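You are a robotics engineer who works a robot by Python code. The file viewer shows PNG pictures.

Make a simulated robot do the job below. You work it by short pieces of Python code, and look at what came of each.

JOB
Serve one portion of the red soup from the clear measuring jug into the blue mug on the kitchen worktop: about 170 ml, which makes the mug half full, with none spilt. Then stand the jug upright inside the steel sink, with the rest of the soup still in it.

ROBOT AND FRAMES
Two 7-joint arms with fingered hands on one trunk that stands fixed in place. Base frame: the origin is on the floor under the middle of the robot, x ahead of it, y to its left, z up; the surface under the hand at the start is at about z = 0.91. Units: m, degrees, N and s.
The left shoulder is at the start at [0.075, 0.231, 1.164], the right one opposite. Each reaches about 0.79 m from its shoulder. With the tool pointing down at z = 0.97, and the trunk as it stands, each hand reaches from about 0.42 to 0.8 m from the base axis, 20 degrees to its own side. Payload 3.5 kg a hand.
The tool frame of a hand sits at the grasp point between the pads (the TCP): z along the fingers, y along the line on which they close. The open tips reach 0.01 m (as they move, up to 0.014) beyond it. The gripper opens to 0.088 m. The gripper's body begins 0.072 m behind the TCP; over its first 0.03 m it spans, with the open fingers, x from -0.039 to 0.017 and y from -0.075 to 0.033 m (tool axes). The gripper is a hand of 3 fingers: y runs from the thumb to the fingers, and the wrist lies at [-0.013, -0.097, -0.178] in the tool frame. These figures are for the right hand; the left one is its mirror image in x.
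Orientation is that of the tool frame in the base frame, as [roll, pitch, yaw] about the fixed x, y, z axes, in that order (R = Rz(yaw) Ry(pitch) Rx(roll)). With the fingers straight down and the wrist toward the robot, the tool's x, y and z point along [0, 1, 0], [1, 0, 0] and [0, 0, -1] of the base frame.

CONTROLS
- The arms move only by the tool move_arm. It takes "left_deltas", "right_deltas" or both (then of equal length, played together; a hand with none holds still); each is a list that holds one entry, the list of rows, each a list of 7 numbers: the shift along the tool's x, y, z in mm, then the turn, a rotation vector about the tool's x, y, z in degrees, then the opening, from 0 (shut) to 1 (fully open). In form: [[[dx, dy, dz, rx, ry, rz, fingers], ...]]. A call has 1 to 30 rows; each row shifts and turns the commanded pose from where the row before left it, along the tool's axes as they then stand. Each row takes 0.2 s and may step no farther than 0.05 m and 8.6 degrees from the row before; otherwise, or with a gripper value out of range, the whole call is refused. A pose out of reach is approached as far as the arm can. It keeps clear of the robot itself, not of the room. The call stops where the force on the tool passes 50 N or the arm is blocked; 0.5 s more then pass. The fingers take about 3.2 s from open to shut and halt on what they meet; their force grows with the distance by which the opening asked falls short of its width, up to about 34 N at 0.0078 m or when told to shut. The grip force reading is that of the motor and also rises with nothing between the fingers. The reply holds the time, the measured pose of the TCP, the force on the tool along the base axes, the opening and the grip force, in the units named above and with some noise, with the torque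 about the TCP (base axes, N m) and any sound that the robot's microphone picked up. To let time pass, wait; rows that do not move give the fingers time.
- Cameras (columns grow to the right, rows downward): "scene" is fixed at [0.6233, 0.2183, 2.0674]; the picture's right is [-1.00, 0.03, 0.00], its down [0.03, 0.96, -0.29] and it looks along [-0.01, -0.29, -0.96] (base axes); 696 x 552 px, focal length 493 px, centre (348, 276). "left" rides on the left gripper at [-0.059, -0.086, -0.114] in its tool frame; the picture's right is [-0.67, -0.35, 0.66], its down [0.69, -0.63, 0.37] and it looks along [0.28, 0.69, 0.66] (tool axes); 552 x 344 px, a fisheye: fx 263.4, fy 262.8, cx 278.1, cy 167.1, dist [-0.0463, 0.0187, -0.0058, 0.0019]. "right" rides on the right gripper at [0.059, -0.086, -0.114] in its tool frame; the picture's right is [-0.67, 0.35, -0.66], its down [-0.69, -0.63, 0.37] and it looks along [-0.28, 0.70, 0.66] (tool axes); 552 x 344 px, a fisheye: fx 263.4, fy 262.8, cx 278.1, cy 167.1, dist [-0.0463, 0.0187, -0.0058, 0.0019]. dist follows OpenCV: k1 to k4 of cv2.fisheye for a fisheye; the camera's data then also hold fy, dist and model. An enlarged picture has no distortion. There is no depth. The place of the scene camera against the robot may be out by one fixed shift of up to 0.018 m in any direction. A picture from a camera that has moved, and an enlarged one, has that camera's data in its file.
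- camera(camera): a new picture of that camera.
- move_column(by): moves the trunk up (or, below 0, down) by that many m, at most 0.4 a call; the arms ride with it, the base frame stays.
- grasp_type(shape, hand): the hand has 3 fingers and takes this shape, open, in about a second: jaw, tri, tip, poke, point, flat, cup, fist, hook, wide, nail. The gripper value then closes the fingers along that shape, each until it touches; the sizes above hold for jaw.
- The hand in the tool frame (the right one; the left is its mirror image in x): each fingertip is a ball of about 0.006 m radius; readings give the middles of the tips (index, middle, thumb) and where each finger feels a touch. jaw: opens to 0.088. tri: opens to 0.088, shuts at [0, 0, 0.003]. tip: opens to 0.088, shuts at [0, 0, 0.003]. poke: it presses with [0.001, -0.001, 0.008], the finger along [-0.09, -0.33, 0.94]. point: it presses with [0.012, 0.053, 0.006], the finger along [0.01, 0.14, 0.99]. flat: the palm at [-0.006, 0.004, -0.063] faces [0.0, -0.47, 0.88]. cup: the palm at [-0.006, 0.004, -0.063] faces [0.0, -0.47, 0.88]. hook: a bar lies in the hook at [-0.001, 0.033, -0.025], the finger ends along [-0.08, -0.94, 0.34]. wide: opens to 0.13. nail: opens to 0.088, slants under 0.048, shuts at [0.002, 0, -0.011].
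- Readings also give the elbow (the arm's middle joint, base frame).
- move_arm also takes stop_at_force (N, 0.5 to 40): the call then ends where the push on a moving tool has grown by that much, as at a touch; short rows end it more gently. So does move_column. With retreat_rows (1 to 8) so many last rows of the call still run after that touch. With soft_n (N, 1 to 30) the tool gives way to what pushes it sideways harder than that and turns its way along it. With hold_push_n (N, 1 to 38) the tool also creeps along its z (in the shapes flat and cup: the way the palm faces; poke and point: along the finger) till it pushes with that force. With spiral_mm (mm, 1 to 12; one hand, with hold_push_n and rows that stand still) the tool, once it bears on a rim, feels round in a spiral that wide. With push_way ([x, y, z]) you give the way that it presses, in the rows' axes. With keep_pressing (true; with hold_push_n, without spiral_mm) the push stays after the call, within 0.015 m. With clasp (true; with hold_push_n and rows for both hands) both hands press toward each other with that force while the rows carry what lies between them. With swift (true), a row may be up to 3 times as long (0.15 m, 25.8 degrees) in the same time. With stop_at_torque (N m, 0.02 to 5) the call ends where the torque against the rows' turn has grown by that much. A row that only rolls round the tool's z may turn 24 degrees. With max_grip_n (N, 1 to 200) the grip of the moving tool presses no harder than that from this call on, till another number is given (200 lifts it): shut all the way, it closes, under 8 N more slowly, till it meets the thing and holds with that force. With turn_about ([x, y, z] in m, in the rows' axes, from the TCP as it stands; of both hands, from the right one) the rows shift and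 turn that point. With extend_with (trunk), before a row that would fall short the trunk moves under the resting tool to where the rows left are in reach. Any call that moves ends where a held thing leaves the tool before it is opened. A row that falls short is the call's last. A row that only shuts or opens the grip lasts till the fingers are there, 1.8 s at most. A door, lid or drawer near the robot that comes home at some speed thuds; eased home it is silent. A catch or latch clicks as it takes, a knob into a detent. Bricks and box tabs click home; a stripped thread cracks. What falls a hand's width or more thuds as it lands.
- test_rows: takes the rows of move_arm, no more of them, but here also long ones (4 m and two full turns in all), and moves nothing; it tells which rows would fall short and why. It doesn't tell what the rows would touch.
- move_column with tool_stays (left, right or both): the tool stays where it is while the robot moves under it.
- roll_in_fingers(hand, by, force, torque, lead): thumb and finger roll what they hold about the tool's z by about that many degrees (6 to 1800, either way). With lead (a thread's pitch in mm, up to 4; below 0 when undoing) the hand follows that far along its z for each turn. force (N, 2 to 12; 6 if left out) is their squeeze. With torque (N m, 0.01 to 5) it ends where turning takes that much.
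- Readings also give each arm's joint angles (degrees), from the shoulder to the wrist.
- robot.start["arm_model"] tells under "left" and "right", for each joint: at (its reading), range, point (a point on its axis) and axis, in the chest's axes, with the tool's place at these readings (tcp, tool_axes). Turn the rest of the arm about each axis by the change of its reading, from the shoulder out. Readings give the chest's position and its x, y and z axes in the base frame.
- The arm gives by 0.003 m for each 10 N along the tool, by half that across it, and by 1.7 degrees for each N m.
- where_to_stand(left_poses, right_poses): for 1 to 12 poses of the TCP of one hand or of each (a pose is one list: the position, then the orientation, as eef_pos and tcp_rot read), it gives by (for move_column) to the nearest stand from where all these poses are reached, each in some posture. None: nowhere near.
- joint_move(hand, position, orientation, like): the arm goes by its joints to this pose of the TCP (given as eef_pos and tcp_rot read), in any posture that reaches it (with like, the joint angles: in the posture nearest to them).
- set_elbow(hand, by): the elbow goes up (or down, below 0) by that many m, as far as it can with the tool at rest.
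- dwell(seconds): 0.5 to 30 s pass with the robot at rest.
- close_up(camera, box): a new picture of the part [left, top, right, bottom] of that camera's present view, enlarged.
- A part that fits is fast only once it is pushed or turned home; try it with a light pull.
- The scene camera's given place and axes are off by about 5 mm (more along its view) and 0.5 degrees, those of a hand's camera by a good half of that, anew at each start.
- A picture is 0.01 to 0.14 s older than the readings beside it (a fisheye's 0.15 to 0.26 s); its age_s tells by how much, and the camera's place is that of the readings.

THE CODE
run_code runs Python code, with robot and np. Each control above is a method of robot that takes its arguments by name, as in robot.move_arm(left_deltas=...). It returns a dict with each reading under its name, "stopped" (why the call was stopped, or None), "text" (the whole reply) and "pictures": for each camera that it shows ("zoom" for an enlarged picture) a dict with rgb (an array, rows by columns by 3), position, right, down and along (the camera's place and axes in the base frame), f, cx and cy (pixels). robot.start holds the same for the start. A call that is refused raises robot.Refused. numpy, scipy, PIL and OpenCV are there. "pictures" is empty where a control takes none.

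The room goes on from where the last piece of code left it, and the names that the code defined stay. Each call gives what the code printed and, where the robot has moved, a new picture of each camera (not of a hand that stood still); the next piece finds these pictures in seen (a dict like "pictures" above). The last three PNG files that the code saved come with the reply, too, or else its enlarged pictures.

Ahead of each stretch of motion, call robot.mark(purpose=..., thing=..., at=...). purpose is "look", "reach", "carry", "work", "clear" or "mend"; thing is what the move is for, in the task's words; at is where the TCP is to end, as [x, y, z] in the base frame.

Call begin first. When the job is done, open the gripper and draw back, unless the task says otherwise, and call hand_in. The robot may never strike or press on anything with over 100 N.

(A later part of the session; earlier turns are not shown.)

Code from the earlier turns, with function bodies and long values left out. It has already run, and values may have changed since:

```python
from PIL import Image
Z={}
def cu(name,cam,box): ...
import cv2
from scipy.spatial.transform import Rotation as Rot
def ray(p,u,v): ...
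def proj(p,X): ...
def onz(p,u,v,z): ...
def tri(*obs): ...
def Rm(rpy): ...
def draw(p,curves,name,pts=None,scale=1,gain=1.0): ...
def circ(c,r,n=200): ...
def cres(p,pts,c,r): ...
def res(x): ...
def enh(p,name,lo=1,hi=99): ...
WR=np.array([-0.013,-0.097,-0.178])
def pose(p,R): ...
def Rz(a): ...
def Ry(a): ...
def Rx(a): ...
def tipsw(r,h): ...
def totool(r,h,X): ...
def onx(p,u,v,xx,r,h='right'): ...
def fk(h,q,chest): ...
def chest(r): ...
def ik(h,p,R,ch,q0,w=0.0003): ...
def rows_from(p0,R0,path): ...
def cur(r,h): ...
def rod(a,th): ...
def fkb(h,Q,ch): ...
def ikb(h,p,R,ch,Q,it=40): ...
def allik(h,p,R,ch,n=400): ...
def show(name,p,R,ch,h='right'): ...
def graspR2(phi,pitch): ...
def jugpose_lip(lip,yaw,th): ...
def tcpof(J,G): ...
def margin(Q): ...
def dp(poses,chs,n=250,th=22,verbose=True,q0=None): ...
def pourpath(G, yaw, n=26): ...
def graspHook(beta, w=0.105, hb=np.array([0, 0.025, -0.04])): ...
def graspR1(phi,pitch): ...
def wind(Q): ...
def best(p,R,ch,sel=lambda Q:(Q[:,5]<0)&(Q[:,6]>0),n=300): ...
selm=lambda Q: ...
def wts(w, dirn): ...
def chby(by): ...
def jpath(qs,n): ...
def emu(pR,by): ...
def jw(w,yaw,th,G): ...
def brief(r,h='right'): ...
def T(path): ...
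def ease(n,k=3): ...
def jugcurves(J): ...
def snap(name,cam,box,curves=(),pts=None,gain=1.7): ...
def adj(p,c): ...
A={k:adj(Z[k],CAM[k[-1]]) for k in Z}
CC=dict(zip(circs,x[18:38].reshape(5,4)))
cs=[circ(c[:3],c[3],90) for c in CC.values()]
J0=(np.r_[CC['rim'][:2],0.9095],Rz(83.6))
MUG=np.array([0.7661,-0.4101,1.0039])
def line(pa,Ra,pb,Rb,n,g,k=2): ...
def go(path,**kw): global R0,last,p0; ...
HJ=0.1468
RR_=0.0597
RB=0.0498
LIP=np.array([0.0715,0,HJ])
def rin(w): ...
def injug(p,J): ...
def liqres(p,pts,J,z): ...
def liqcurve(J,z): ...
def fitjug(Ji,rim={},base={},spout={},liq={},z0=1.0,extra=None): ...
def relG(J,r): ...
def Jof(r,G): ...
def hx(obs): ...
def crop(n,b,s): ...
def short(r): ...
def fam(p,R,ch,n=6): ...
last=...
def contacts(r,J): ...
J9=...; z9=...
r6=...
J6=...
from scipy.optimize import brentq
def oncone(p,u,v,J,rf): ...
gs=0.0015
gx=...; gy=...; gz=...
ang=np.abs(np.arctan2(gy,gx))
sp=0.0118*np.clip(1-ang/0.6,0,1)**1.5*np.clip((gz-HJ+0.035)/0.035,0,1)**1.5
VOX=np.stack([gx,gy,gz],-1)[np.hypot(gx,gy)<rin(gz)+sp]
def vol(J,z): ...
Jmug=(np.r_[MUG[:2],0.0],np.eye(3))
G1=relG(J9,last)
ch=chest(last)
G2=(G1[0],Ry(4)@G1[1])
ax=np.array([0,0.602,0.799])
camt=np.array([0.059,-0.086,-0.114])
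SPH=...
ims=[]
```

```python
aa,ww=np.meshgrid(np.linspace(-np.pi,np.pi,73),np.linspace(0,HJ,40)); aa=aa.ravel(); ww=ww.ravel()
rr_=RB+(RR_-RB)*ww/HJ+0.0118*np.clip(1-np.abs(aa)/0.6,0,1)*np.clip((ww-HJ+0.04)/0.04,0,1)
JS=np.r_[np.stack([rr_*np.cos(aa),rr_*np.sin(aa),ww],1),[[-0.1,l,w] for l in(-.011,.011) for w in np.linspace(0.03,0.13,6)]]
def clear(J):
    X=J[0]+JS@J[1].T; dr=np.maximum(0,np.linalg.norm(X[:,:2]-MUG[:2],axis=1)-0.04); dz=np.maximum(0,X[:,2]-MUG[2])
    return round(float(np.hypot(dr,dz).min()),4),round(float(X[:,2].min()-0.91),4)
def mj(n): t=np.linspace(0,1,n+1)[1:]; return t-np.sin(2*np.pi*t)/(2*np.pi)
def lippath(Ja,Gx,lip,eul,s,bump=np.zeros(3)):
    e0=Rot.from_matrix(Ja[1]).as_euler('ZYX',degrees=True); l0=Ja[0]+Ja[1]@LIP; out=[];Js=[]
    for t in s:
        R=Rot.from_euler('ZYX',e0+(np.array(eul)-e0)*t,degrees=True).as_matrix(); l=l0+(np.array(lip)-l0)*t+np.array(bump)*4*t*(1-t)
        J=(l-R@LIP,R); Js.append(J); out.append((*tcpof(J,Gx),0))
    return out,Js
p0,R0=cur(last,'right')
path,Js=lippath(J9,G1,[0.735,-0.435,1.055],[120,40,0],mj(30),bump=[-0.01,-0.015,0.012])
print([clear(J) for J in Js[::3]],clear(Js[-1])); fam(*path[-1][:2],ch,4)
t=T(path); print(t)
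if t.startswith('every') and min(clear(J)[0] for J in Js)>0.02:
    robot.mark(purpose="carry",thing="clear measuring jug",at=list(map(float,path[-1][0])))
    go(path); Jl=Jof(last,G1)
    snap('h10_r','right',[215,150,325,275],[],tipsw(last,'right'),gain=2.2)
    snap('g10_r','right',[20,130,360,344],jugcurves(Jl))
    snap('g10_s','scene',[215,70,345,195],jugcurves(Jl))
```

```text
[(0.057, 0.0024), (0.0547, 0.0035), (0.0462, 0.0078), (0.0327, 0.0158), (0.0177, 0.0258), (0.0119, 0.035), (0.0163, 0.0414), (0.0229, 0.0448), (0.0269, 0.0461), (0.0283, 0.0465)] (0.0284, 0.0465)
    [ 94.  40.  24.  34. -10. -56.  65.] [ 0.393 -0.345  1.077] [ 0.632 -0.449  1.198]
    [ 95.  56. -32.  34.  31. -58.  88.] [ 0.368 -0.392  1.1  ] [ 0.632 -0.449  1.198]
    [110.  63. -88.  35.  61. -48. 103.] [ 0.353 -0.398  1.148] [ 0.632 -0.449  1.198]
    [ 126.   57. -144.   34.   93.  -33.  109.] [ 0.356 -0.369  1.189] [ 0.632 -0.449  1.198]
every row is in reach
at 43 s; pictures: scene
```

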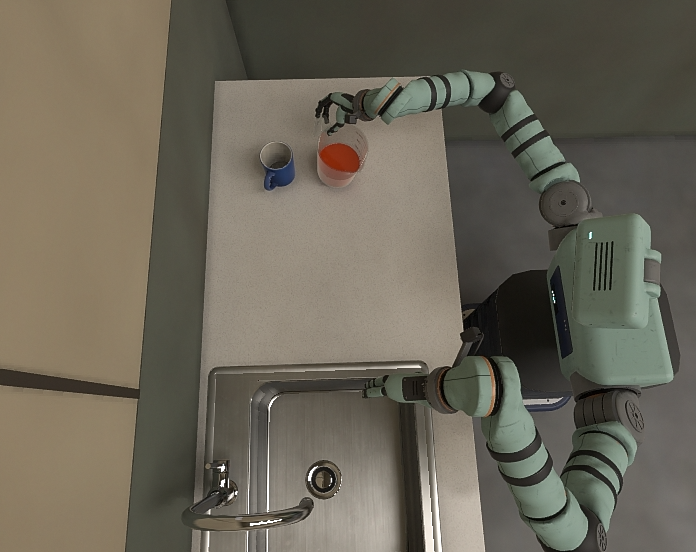

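```python
s=mj(30)
path,Js=lippath(J9,G1,[0.733,-0.435,1.055],[120,40,0],s,bump=[-0.02,-0.028,0.004])
up=0.014*np.r_[mj(7),np.ones(23)]*(1-s)
path=[(p+[0,0,u],R,g) for (p,R,g),u in zip(path,up)]; Js=[Jof(q,G1) for q in path]
print([clear(J) for J in Js[::3]],clear(Js[-1]))
t=T(path); print(t)
if t.startswith('every') and min(clear(J)[0] for J in Js)>0.02:
    robot.mark(purpose="carry",thing="clear measuring jug",at=list(map(float,path[-1][0])))
    go(path); Jl=Jof(last,G1)
    snap('h10_r','right',[215,150,325,275],[],tipsw(last,'right'),gain=2.2)
    snap('g10_r','right',[20,130,360,344],jugcurves(Jl))
    snap('g10_s','scene',[215,70,345,195],jugcurves(Jl))
```

```text
[(0.057, 0.0026), (0.0554, 0.0118), (0.0497, 0.0185), (0.0416, 0.022), (0.0327, 0.0272), (0.0276, 0.0333), (0.0258, 0.039), (0.0264, 0.0432), (0.0276, 0.0456), (0.0283, 0.0464)] (0.0283, 0.0465)
every row is in reach
t 50.4 stopped None
   eef_pos [0.7952, -0.5462, 1.1282]
   tcp_rot [144.6, -31.4, 41.5]
   ft_force [-0.2, 0.2, -5.9]
   wrist_torque [-0.02, -0.03, -0.02]
   finger_gap 0.0253
   grip_force 33.2
   fingertips [[0.0198, 0.0252, 0.0038], [-0.0087, 0.0105, -0.0006], [-0.0007, -0.0216, 0.0021]]
   joint angles [97.0, 60.3, -44.7, 37.6, 39.2, -58.1, 93.3]
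   elbow [0.3568, -0.4015, 1.112]
  chest [0.0518, -0.0015, 1.0615] [0.9668, 0.0003, -0.2557] [-0.144, 0.31]
  * right_touch [[0.0196, 0.0225, 0.0026], None, [0.0001, -0.0192, 0.0025]]
  * right joints allow a turn about the tool's z of [10.0, -30.0]
  err mm [ 1.8104  0.8842 -0.4835] deg [-0.0232  0.0511 -0.0542]
at 52 s; pictures: scene, right, h10_r.png, g10_r.png, g10_s.png
```

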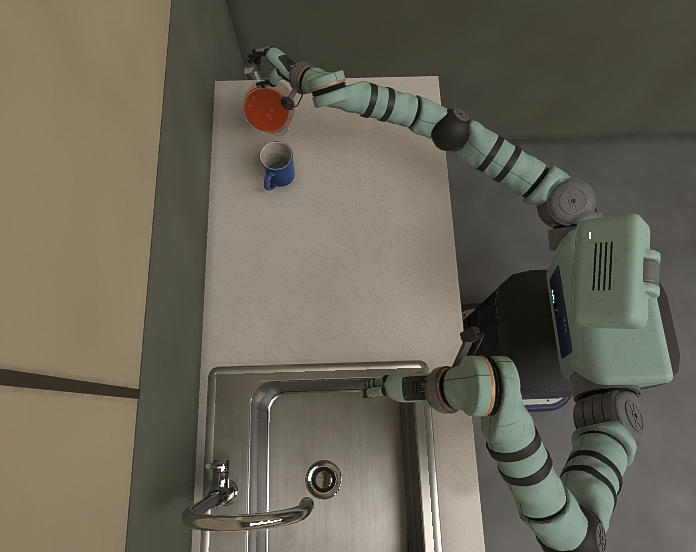

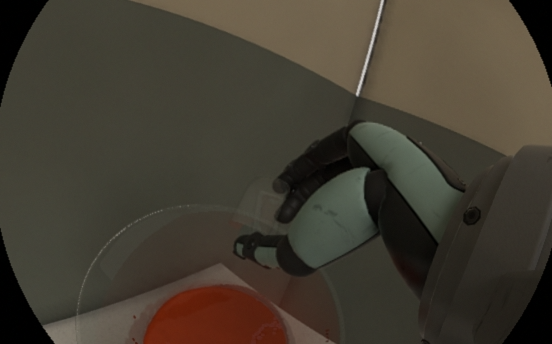

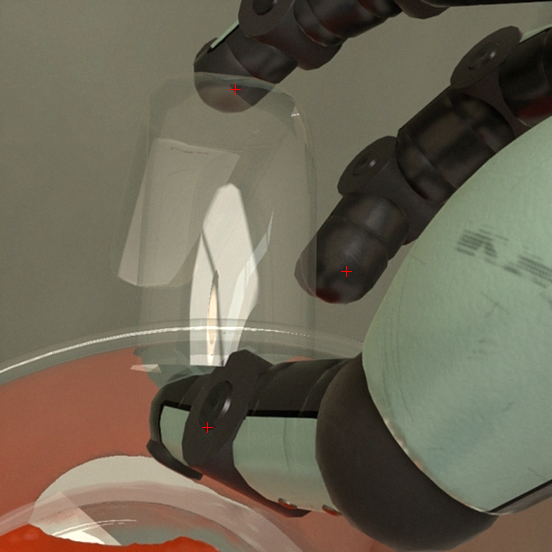

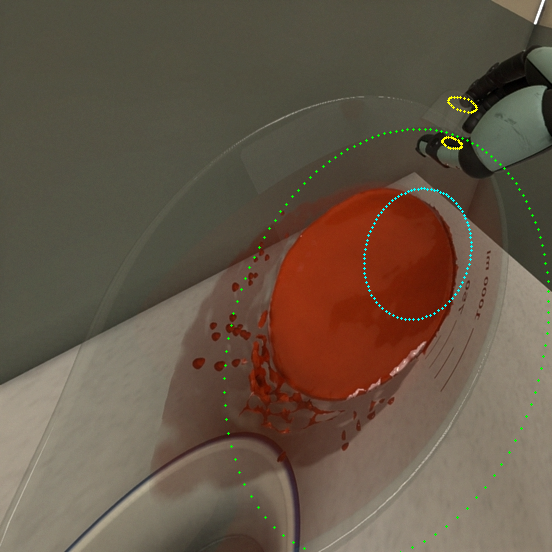

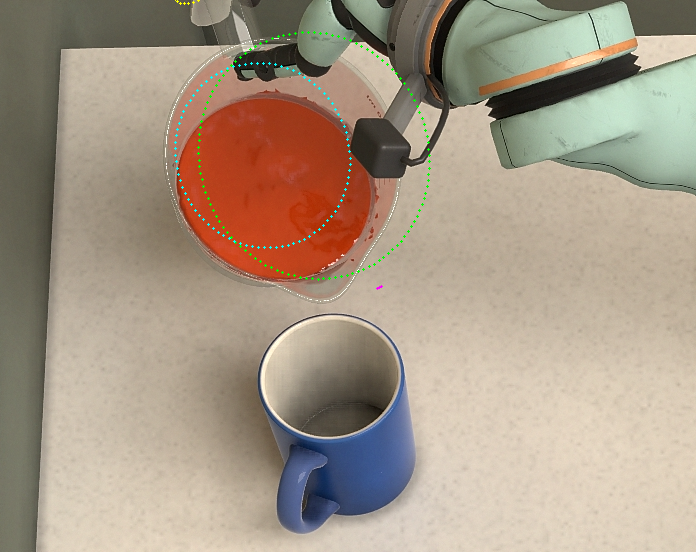

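```python
robot.mark(purpose="mend",thing="clear measuring jug",at=[0.765,-0.58,1.085])
rs=[]
for i in range(2):
    last=robot.dwell(seconds=0.5); short(last); rs.append(np.array(last['right_fingertips']))
if np.abs(rs[0]-rs[1]).max()>0.003:
    p0,R0=cur(last,'right')
    go(line(p0,R0,p0+[-0.03,-0.035,-0.034],R0,5,0,k=1))
    go([(p0+[0,0,-0.005*i],R0,0) for i in range(1,6)],stop_at_force=3)
Jl=Jof(last,G1)
snap('h11_r','right',[215,150,325,275],[],tipsw(last,'right'),gain=2.2)
snap('g11_r','right',[20,130,360,344],[])
snap('g11_s','scene',[215,40,345,175],[]);
```

```text
53.5 [0.795, -0.5459, 1.1283] F [-0.25, 0.11, -5.39] T [-0.1, 0.02, 0.01] g 33.5 [[3.7, 28.9, 2.6], [-8.8, 10.9, 0.1], [1.8, -22.0, 2.2]] [[3.1, 26.6, 4.4], [0.8, -18.3, 2.3]]
54.3 [0.7952, -0.546, 1.1283] F [-0.15, 0.33, -5.78] T [-0.07, -0.05, 0.0] g 33.9 [[1.7, 29.5, 3.6], [-9.2, 9.7, -1.2], [-2.2, -21.4, 2.9]] [[0.9, 26.8, 4.0], [-5.5, 19.7, -2.4], [-2.0, -18.6, 1.9]]
t 56.0 stopped None
   eef_pos [0.7628, -0.5813, 1.0951]
   tcp_rot [144.9, -31.4, 41.4]
   ft_force [0.1, -0.5, -5.8]
   wrist_torque [-0.11, -0.02, 0.03]
   finger_gap 0.0277
   grip_force 34.0
   fingertips [[0.0013, 0.0289, 0.003], [-0.0092, 0.0097, -0.0012], [0.0004, -0.0219, 0.002]]
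   joint angles [85.8, 69.2, -41.8, 50.9, 41.5, -58.7, 97.8]
   elbow [0.3244, -0.4474, 1.0847]
  chest [0.0523, -0.0023, 1.0601] [0.9668, 0.0004, -0.2557] [-0.144, 0.31]
  * right_touch [[0.0012, 0.0268, 0.0043], [-0.0052, 0.0199, -0.0022], [0.0003, -0.0184, 0.0025]]
  * right joints allow a turn about the tool's z of [30.0, -30.0]
  err mm [-2.4 -0.3  0.8] deg [ 0.1279  0.1131 -0.0958]
t 57.4 stopped stopped in row 5 (right hand): the force on the tool changed by as much as was asked; the commanded pose now lies on the row's line, as far along as the tool got
   eef_pos [0.7641, -0.581, 1.0791]
   tcp_rot [145.0, -31.4, 41.4]
   ft_force [0.2, 0.1, -4.8]
   wrist_torque [-0.08, -0.05, -0.02]
   finger_gap 0.0277
   grip_force 33.9
   fingertips [[0.0013, 0.0289, 0.003], [-0.0092, 0.0097, -0.0012], [0.0004, -0.0219, 0.002]]
   joint angles [83.6, 69.1, -41.5, 51.9, 40.2, -57.8, 99.5]
   elbow [0.32, -0.4502, 1.0768]
  chest [0.0525, -0.0021, 1.0601] [0.9667, 0.0004, -0.2559] [-0.144, 0.31]
  * right_touch [[0.0006, 0.0269, 0.004], [-0.0052, 0.0202, -0.0026], [0.0018, -0.019, 0.0021]]
  * right joints allow a turn about the tool's z of [30.0, -30.0]
  * stopped in row 5 (right hand) the force on the tool changed by as much as was asked; the commanded pose now lies on the row's line, as far along as the tool got
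  err mm [1.3 0.3 9. ] deg [0.064  0.0564 0.0521]
at 57 s; pictures: scene, right, h11_r.png, g11_r.png, g11_s.png
```

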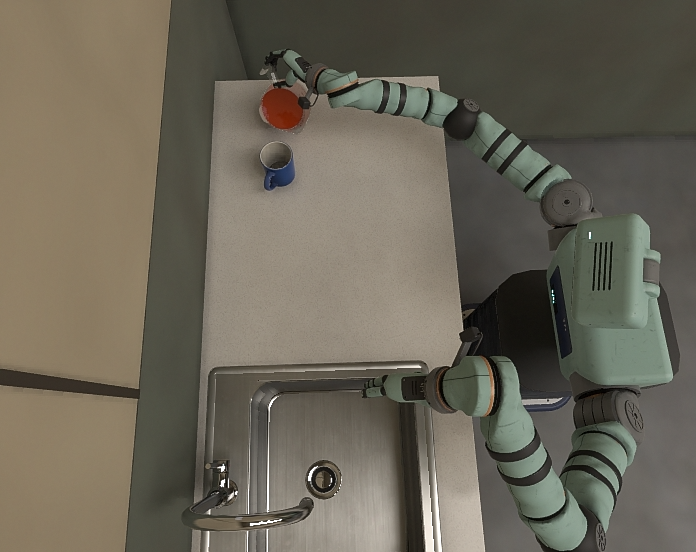

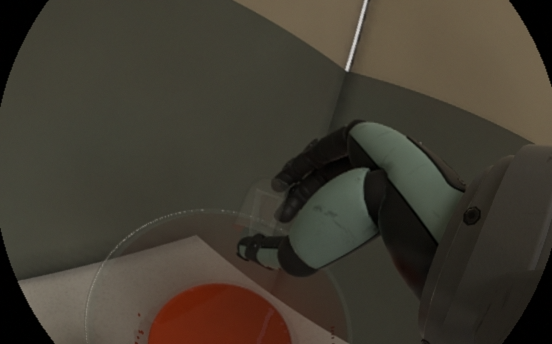

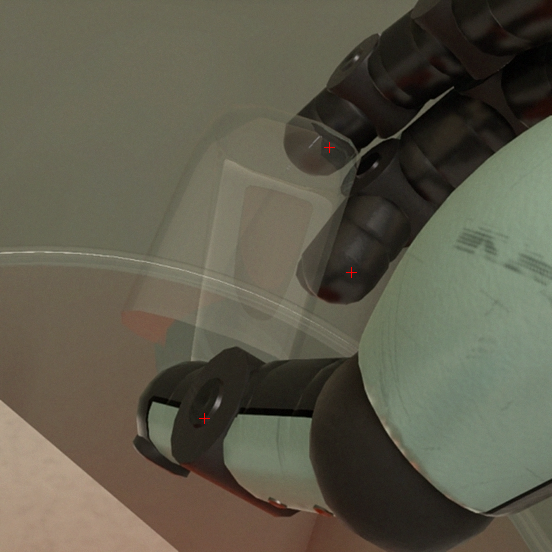

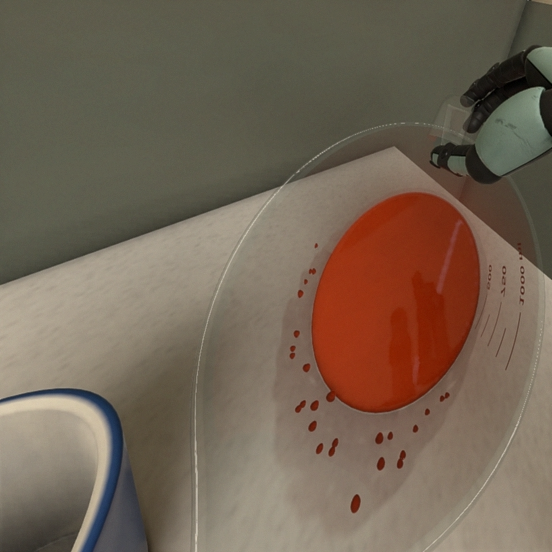

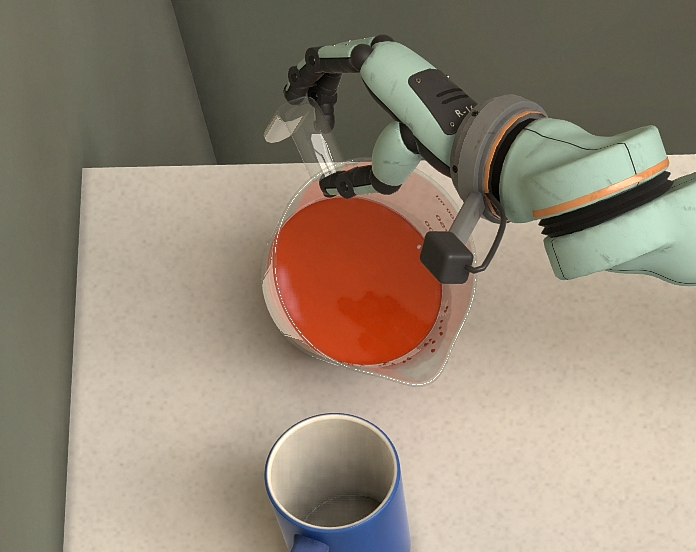

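```python
snap('m11_s','scene',[240,125,320,205],cs[3:])
def gray(n): return cv2.cvtColor(np.asarray(Z[n]['rgb']).astype('uint8'),cv2.COLOR_RGB2GRAY).astype('float32')[105:470,190:470]
for n in ('m5_s','m11_s'):
    W=np.eye(2,3,dtype='float32'); cc,W=cv2.findTransformECC(gray('mug_s'),gray(n),W,cv2.MOTION_EUCLIDEAN); print(n,cc,W.ravel())
J11,z11=fitjug(Jof(last,G1),rim={'g11_r':[(200,340),(230,260),(285,183),(345,137),(400,121),(430,124),(541,270),(540,350),(512,440)],'g11_s':[(270,275),(280,215),(310,178),(355,160),(285,325),(476,265),(445,182)]},
   spout={'g11_s':(432,383)},
   liq={'g11_r':[(312,325),(328,265),(370,212),(420,192),(462,212),(480,270),(465,340),(425,395),(375,412),(330,385)],'g11_s':[(277,240),(305,205),(345,197),(400,215),(442,300),(415,348),(365,365),(310,343)]},z0=0.98,extra=hx({'h11_r':(305,112)}))
contacts(last,J11); print('low',jugcurves(J11)[1][:,2].min(),'V',vol(J11,z11))
G11=relG(J11,last)
print('clearance of the last path with this grip',[clear(Jof(q,G11)) for q in path[::3]],clear(Jof(path[-1],G11)))
draw(A['g11_r'],jugcurves(J11)+[liqcurve(J11,z11)],'a',gain=1.8); draw(A['g11_s'],jugcurves(J11)+[liqcurve(J11,z11)],'b',gain=1.6)
```

```text
m5_s 0.9875100392724693 [ 1.      0.0026 -0.2159 -0.0026  1.      0.3012]
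m11_s 0.9951809776803484 [ 1.     -0.0011  0.1579  0.0011  1.     -0.1925]
cost 20.8 base [ 0.7705 -0.5906  0.937 ] yaw,tilt,roll [115.9886  35.5777   1.2874] lip [ 0.7106 -0.4602  1.0147] level 0.9816
 touch in jug (mm) [[-99.9, 3.3, 116.4], [-92.9, 11.4, 119.1], [-54.6, 0.3, 123.6]]
low 0.9077726388253292 V 408.6802671161346
clearance of the last path with this grip [(0.0596, 0.0087), (0.0583, 0.0178), (0.0524, 0.0243), (0.0422, 0.0274), (0.0319, 0.0317), (0.0252, 0.0367), (0.0227, 0.0414), (0.0233, 0.0448), (0.0249, 0.0467), (0.0257, 0.0474)] (0.0257, 0.0474)
at 57 s; pictures: m11_s.png, a.png, b.png
```

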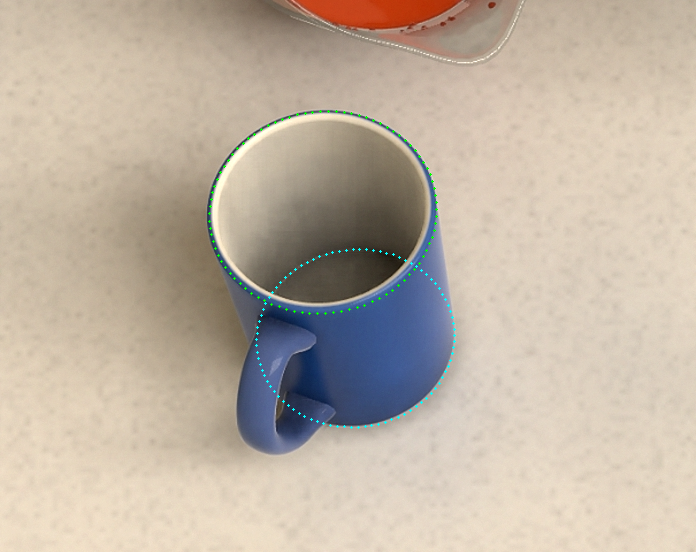

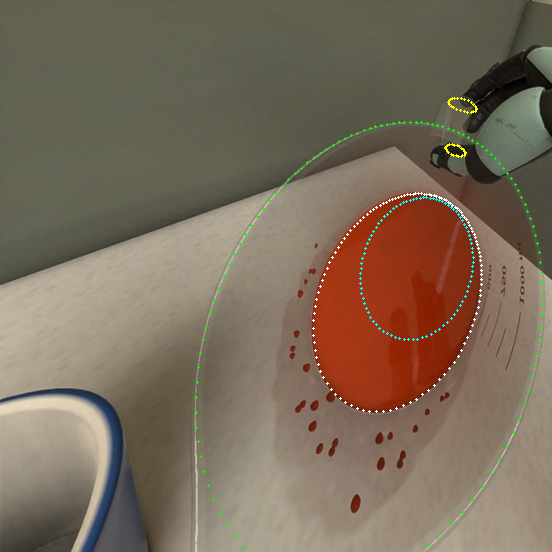

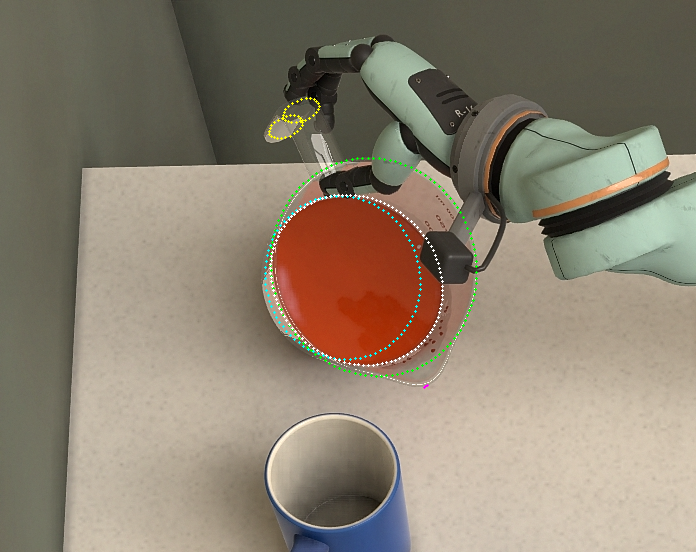

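```python
robot.mark(purpose="mend",thing="clear measuring jug",at=[0.764,-0.581,1.079])
last=robot.move_arm(right_deltas=[[[0,0,0,0,0,0,0]]*5],max_grip_n=17); short(last); print(last['right_finger_gap'],last['stopped'])
snap('h12_r','right',[215,150,325,275],[],tipsw(last,'right'),gain=2.2)
snap('g12_s','scene',[215,40,345,175],jugcurves(J11));
```

```text
58.8 [0.7639, -0.5801, 1.0799] F [-0.02, 0.1, -1.97] T [-0.11, 0.0, 0.05] g 17.1 [[7.2, 28.2, 3.2], [-10.6, 15.9, 2.5], [-1.2, -24.3, 1.5]] [[5.8, 26.7, 4.0], [0.4, -19.4, 1.8]]
0.0321 None
at 59 s; pictures: scene, right, h12_r.png, g12_s.png
```

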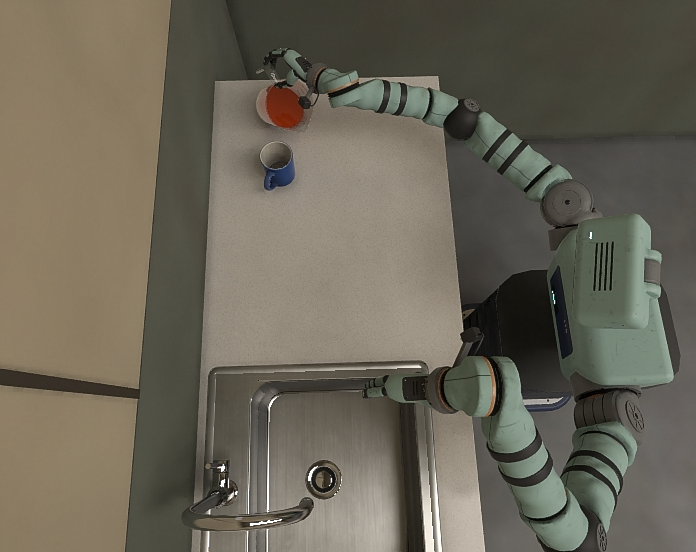

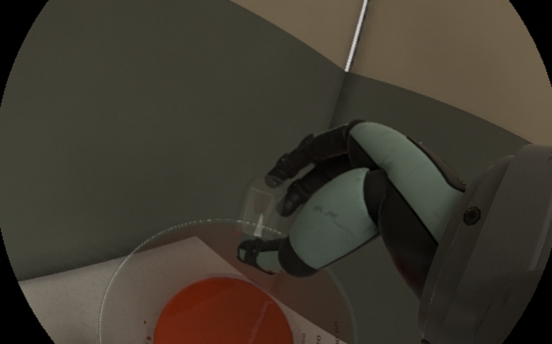

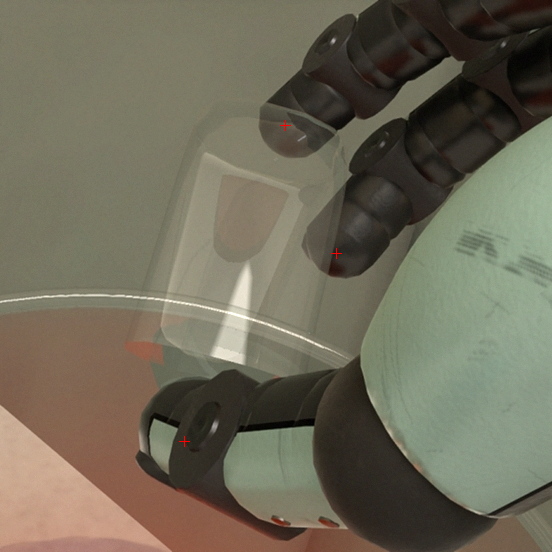

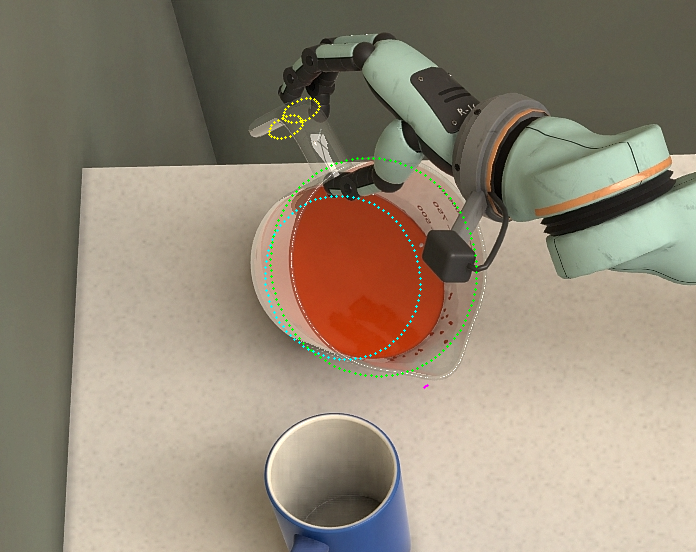

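```python
robot.mark(purpose="carry",thing="clear measuring jug",at=[0.81,-0.51,1.12])
def mv(path,**kw):
    global last,p0,R0
    last=robot.move_arm(right_deltas=[rows_from(p0,R0,path)],**kw); short(last); p0,R0=path[-1][:2]
    if last['stopped']: print('STOPPED',last['stopped'])
p0,R0=cur(last,'right')
mv([(p0+np.array([0,0,0.018])*t,R0,0) for t in mj(8)])
for i in range(2): last=robot.dwell(seconds=0.5); short(last)
snap('h13_r','right',[215,150,325,275],[],tipsw(last,'right'),gain=2.2)
snap('g13_r','right',[20,130,360,344],[])
snap('g13_s','scene',[215,40,345,175],[]);
```

```text
61.9 [0.7645, -0.5796, 1.0969] F [-0.3, -0.5, -6.0] T [-0.13, -0.05, -0.04] g 16.6 [[6.1, 26.8, 2.6], [-10.6, 15.9, 2.5], [2.0, -25.4, 2.7]] [[5.5, 23.9, 3.8], [-5.7, 19.6, 6.3], [1.3, -22.3, 3.5]]
62.4 [0.7646, -0.5794, 1.0969] F [0.08, 0.27, -5.93] T [-0.1, -0.03, -0.03] g 16.4 [[6.1, 26.8, 2.6], [-10.6, 15.9, 2.5], [2.0, -25.4, 2.7]] [[6.1, 24.7, 4.0], [-5.8, 19.3, 6.4], [2.3, -22.5, 2.7]]
62.9 [0.7647, -0.5794, 1.0969] F [0.15, -0.05, -5.46] T [-0.13, -0.01, 0.01] g 16.6 [[6.1, 26.8, 2.6], [-10.6, 15.9, 2.5], [1.5, -26.0, 3.0]] [[5.2, 24.0, 4.2], [-6.8, 20.2, 6.3], [1.8, -23.2, 2.8]]
at 63 s; pictures: scene, right, h13_r.png, g13_r.png, g13_s.png
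```

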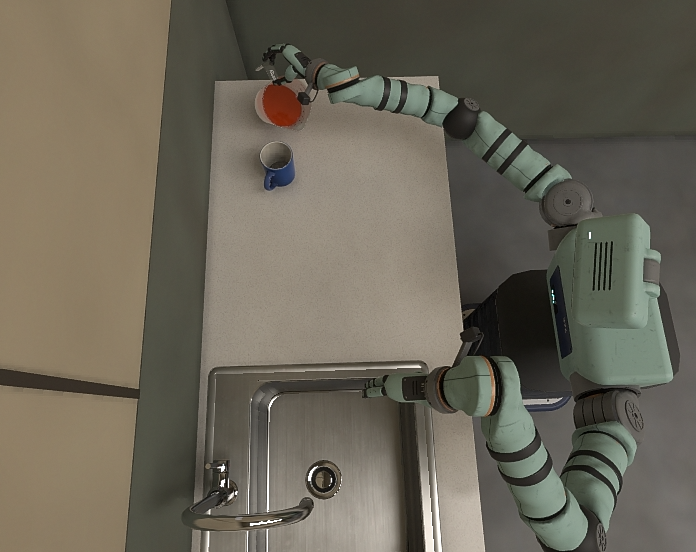

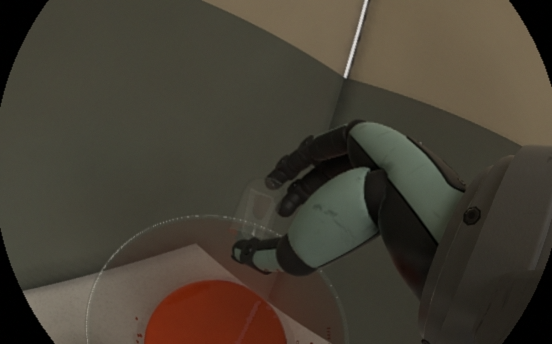

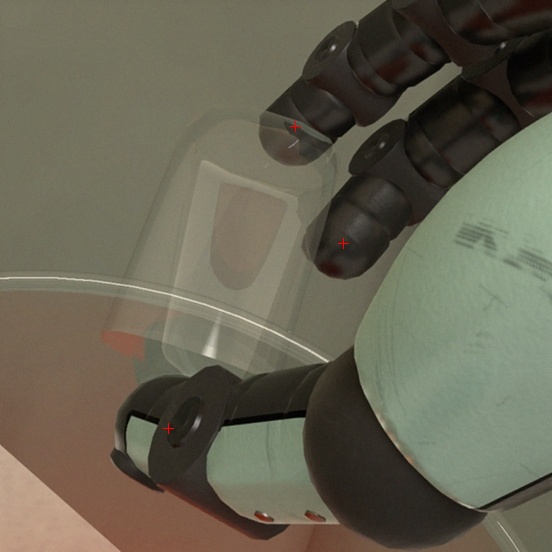

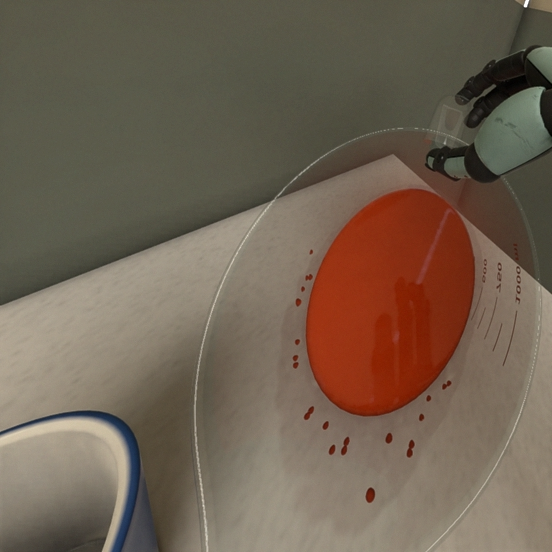

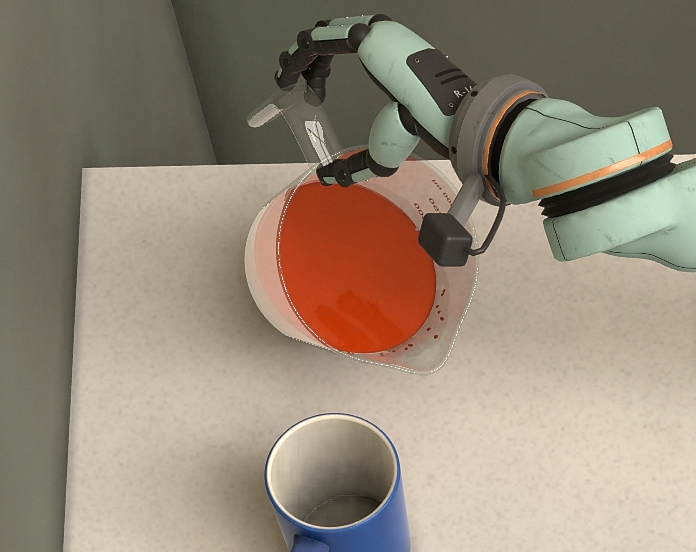

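```python
J13,z13=fitjug(Jof(last,G11),rim={'g13_r':[(200,350),(225,275),(275,198),(340,146),(400,127),(425,129),(538,270),(536,350),(508,440)],'g13_s':[(277,255),(286,205),(315,167),(355,146),(292,305),(480,255),(450,168)]},
   spout={'g13_s':(436,371)},base={'g13_s':[(244,260),(256,217),(256,300)]},
   liq={'g13_r':[(306,330),(322,265),(365,211),(417,189),(458,209),(475,268),(460,340),(420,398),(370,416),(324,389)],'g13_s':[(290,205),(330,181),(390,198),(436,285),(410,336),(360,353)]},z0=0.998,extra=hx({'h13_r':(280,112)}))
contacts(last,J13); print('low',jugcurves(J13)[1][:,2].min(),'V',vol(J13,z13))
G13=relG(J13,last)
draw(A['h13_r'],jugcurves(J13),'a',gain=2.2); draw(A['g13_s'],jugcurves(J13)+[liqcurve(J13,z13)],'b',gain=1.6)
snap('k13_s','scene',[250,38,310,92],[],gain=2.0);
```

```text
cost 29.7 base [ 0.78   -0.5883  0.9541] yaw,tilt,roll [119.3907  38.3171  -1.8114] lip [ 0.7037 -0.4625  1.0248] level 0.9987
 touch in jug (mm) [[-100.8, 1.5, 117.3], [-94.8, 10.1, 110.1], [-54.0, -0.8, 123.6]]
low 0.9229234247709114 V 427.46241176355613
at 63 s; pictures: a.png, b.png, k13_s.png
```

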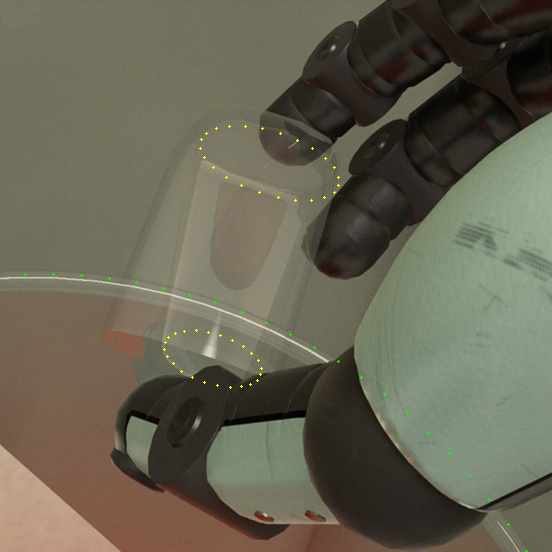

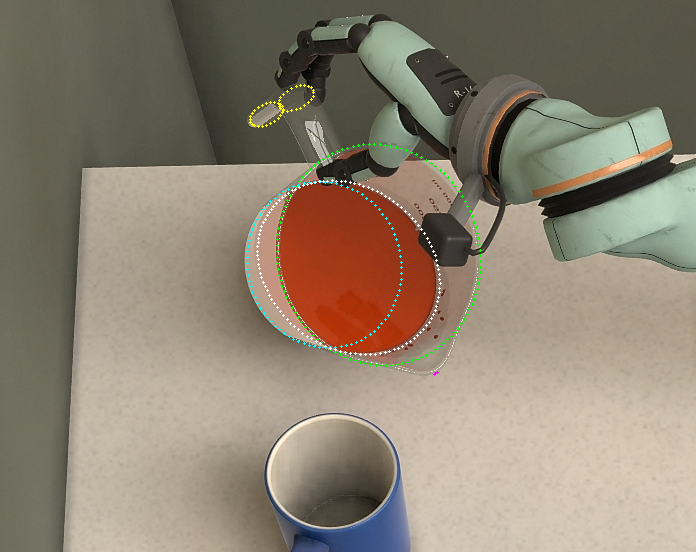

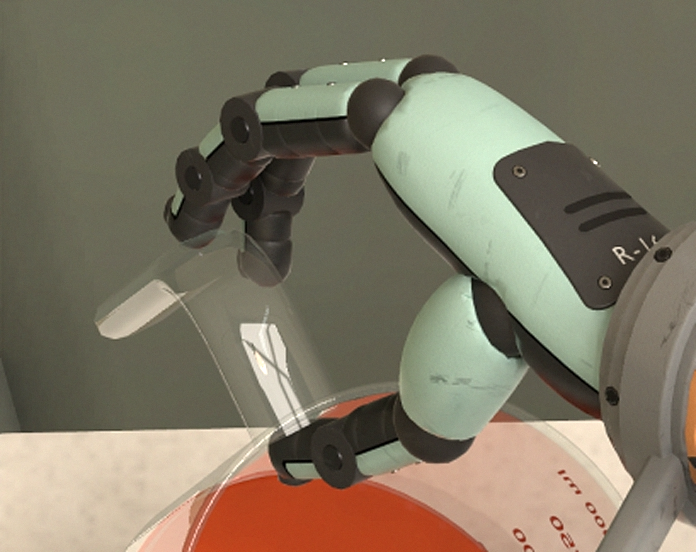

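```python
p0,R0=cur(last,'right'); ch=chest(last)
ud=Rz(118)[:,0]
path,Js=lippath(J13,G13,MUG-0.011*ud+[0,0,0.030],[118,46,-1],mj(20),bump=[0,0,0.008])
print([clear(J) for J in Js[::2]],clear(Js[-1]))
q=np.array(last['right_joint angles'])
q,e1,e2=ik('right',*path[-1][:2],ch,q); print(q,e1)
if min(clear(J)[0] for J in Js)>0.008 and e1<0.001 and q[3]>22:
    robot.mark(purpose="carry",thing="clear measuring jug",at=list(map(float,path[-1][0])))
    mv(path); print(last['right_joint angles'],last['right_elbow'])
    Jl=Jof(last,G13)
    snap('h14_r','right',[215,150,325,275],[],tipsw(last,'right'),gain=2.2)
    snap('g14_r','right',[20,130,360,344],jugcurves(Jl))
    snap('g14_s','scene',[205,60,335,195],jugcurves(Jl))
```

```text
[(0.0317, 0.0132), (0.0311, 0.0143), (0.0296, 0.018), (0.0269, 0.0239), (0.0241, 0.0304), (0.0215, 0.0353), (0.0191, 0.0375), (0.0172, 0.0379), (0.016, 0.0377), (0.0156, 0.0376)] (0.0156, 0.0375)
[101.7018  50.3114 -51.7106  21.6376  24.4447 -46.4766  98.319 ] 9.808832852735555e-05
at 63 s; pictures: none, as the robot has not moved
```

```python
ud=Rz(115)[:,0]
path,Js=lippath(J13,G13,MUG-0.010*ud+[-0.004,0,0.026],[115,46.5,-1],mj(20),bump=[0,0,0.008])
print([clear(J) for J in Js[::2]],clear(Js[-1]))
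q,e1,e2=ik('right',*path[-1][:2],ch,np.array(last['right_joint angles'])); print(q,e1)
if min(clear(J)[0] for J in Js)>0.008 and e1<0.001 and q[3]>22:
    robot.mark(purpose="carry",thing="clear measuring jug",at=list(map(float,path[-1][0])))
    mv(path); print(last['right_joint angles'],last['right_elbow'])
    Jl=Jof(last,G13)
    snap('h14_r','right',[215,150,325,275],[],tipsw(last,'right'),gain=2.2)
    snap('g14_r','right',[20,130,360,344],jugcurves(Jl))
    snap('g14_s','scene',[205,60,335,195],jugcurves(Jl))
```

```text
[(0.0317, 0.0132), (0.0311, 0.0143), (0.0296, 0.0177), (0.0267, 0.0233), (0.0234, 0.0292), (0.0198, 0.0335), (0.0164, 0.0352), (0.0135, 0.0352), (0.0118, 0.0348), (0.0112, 0.0346)] (0.0112, 0.0346)
[ 97.652   53.785  -49.4836  32.4712  22.9562 -56.255  105.4441] 3.0454640904299423e-05
67.7 [0.8122, -0.5328, 1.1208] F [-0.2, 0.1, -6.7] T [-0.04, 0.01, 0.0] g 16.4 [[6.1, 26.8, 2.6], [-9.3, 16.2, 1.7], [0.2, -26.5, 2.6]] [[6.3, 24.6, 4.0], [-5.2, 19.1, 6.1], [1.5, -21.7, 3.5]]
[96.5, 54.7, -46.3, 34.7, 22.5, -57.7, 104.3] [0.3731, -0.3791, 1.0959]
at 70 s; pictures: scene, right, h14_r.png, g14_r.png, g14_s.png
```

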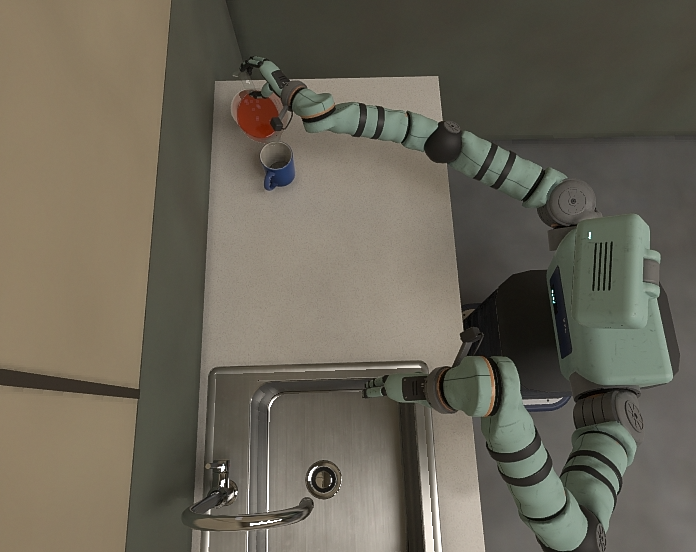

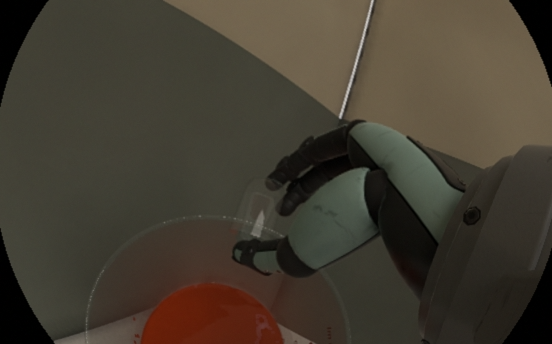

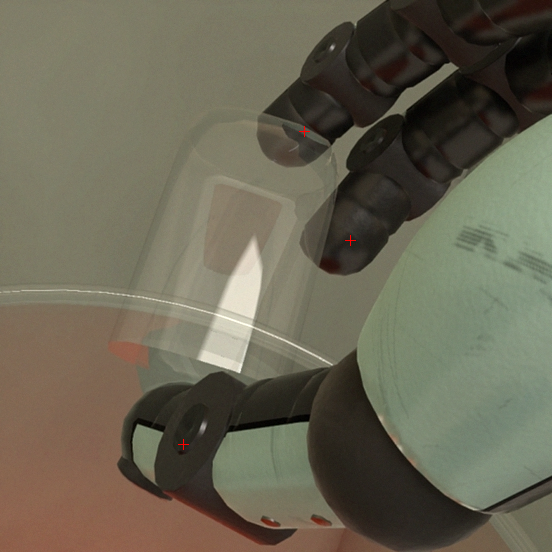

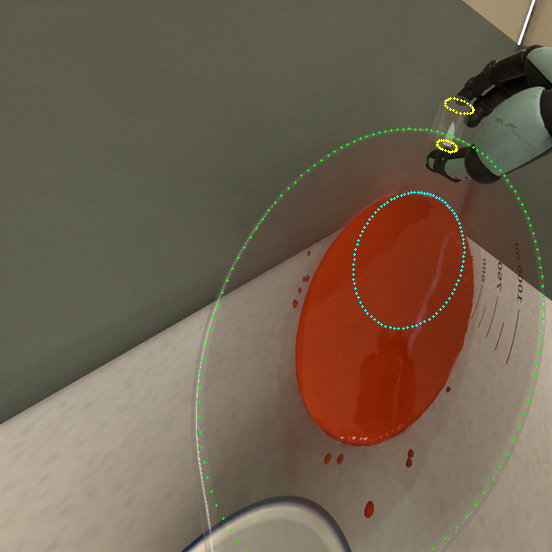

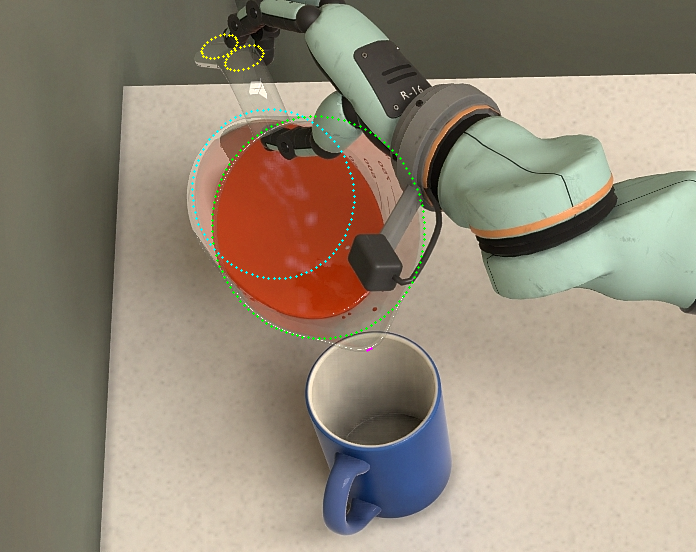

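```python
last=robot.dwell(seconds=1.5); short(last); F0=last['right_mean force']
Jl=Jof(last,G13); print(Jl[0]+Jl[1]@LIP-MUG)
snap('g15_r','right',[0,300,300,344],jugcurves(Jl)+cs[3:4])
snap('g15_l','left',[462,0,530,25],jugcurves(Jl)+cs[3:4])
snap('g15_s','scene',[215,85,325,195],jugcurves(Jl)+cs[3:4]);
```

```text
75.2 [0.8122, -0.5328, 1.1211] F [-0.03, -0.09, -5.68] T [-0.03, 0.02, 0.0] g 17.1 [[5.2, 27.5, 2.6], [-8.7, 16.8, 1.0], [1.0, -26.0, 2.6]] [[4.7, 25.0, 3.8], [-5.7, 18.5, 6.2], [1.8, -22.0, 3.0]]
[-0.0006 -0.0115  0.0275]
at 77 s; pictures: scene, g15_r.png, g15_l.png, g15_s.png
```

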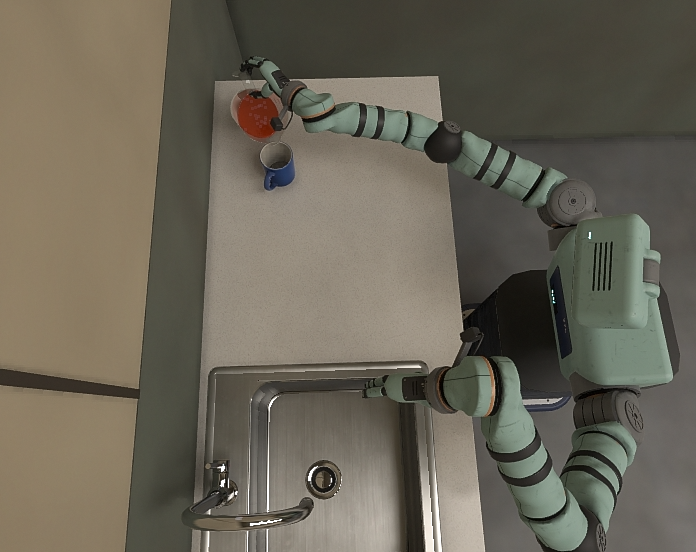

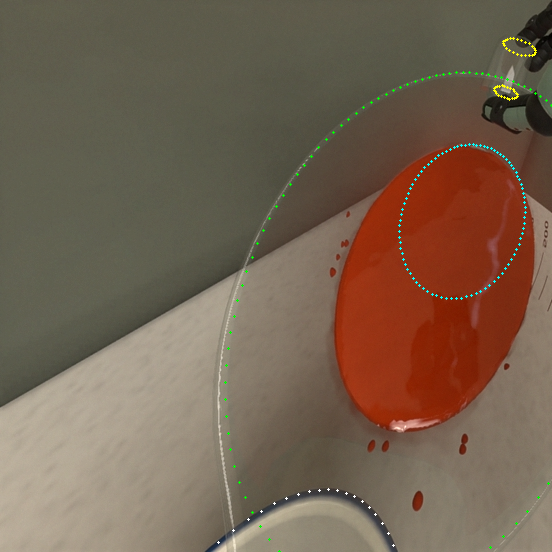

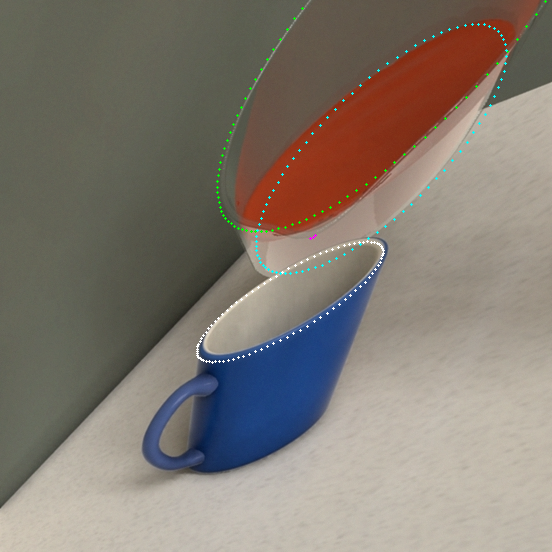

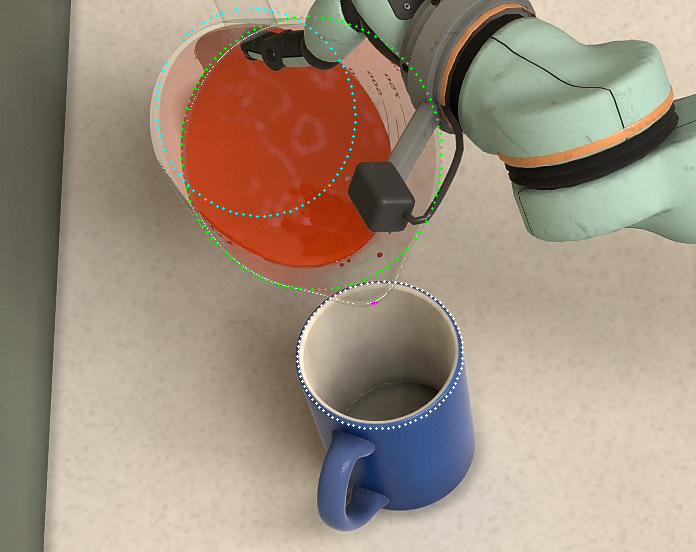

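```python
J15,z15=fitjug(Jl,rim={'g15_r':[(222,330),(245,262),(300,170),(380,98),(460,73),(510,80),(510,532)],'g15_s':[(181,150),(192,85),(240,32),(195,215),(443,150),(434,200)],'g15_l':[(222,185),(245,105),(305,5),(545,5)]},
   spout={'g15_s':(376,302),'g15_l':(308,234)},base={'g15_s':[(149,115),(160,65),(195,27),(160,165)]},
   liq={'g15_r':[(335,320),(352,240),(400,175),(465,144),(510,163),(533,230),(515,330),(460,408),(405,433),(355,405)],'g15_s':[(255,253),(305,267),(350,253),(392,150)]},z0=1.018)
contacts(last,J15); print('V',vol(J15,z15),'lip-mug',J15[0]+J15[1]@LIP-MUG,clear(J15))
G15=relG(J15,last)
ims=[]
for i in range(4):
    r=robot.close_up(camera='right',box=[130,150,325,344]); 
    if i==0: print(r.keys())
    ims.append(cv2.resize(np.clip(np.asarray(r['pictures']['zoom']['rgb'])*2.0,0,255).astype('uint8'),(480,480)))
    last=robot.dwell(seconds=0.5); short(last)
Image.fromarray(np.vstack([np.hstack(ims[:2]),np.hstack(ims[2:])])).save('a.png')
Image.fromarray(np.clip(np.std(np.array(ims,float),0)*8,0,255).astype('uint8')).save('b.png')
```

```text
cost 24.6 base [ 0.8377 -0.56    0.9805] yaw,tilt,roll [113.5337  45.9531  -3.9588] lip [ 0.7665 -0.422   1.031 ] level 1.0194
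 touch in jug (mm) [[-101.7, 0.9, 119.1], [-93.5, 8.1, 113.0], [-55.0, -1.4, 124.7]]
V 426.5861156730955 lip-mug [ 0.0004 -0.0119  0.0271] (0.013, 0.0347)
dict_keys(['stopped', 'text', '2.01 times; it has an f, cx and cy of its own', 'pictures'])
82.3 [0.8122, -0.5328, 1.1211] F [0.06, 0.47, -5.4] T [-0.12, 0.01, 0.01] g 17.3 [[5.2, 27.5, 2.6], [-8.9, 16.1, 1.9], [1.0, -26.0, 2.6]] [[5.2, 24.3, 4.4], [-6.2, 19.1, 5.7], [1.6, -21.6, 3.1]]
83.5 [0.8122, -0.5328, 1.1211] F [0.08, 0.14, -5.6] T [-0.04, 0.01, 0.02] g 16.8 [[5.2, 27.5, 2.6], [-8.9, 16.1, 1.9], [1.0, -26.0, 2.6]] [[4.9, 24.0, 4.6], [-5.6, 19.1, 5.7], [1.3, -22.0, 3.2]]
84.8 [0.8122, -0.5328, 1.1211] F [0.31, 0.18, -5.66] T [-0.03, -0.01, 0.0] g 16.6 [[5.2, 27.5, 2.6], [-8.9, 16.1, 1.9], [1.0, -26.0, 2.6]] [[5.3, 24.3, 4.0], [-6.0, 19.4, 5.9], [1.5, -22.3, 2.8]]
86.0 [0.8123, -0.5328, 1.1211] F [-0.3, 0.03, -5.34] T [-0.07, 0.0, -0.02] g 16.8 [[5.2, 27.5, 2.6], [-8.9, 16.1, 1.9], [1.0, -26.0, 2.6]] [[4.1, 24.5, 4.3], [-5.9, 19.0, 6.4], [1.1, -22.2, 3.0]]
at 86 s; pictures: scene, a.png, b.png
```

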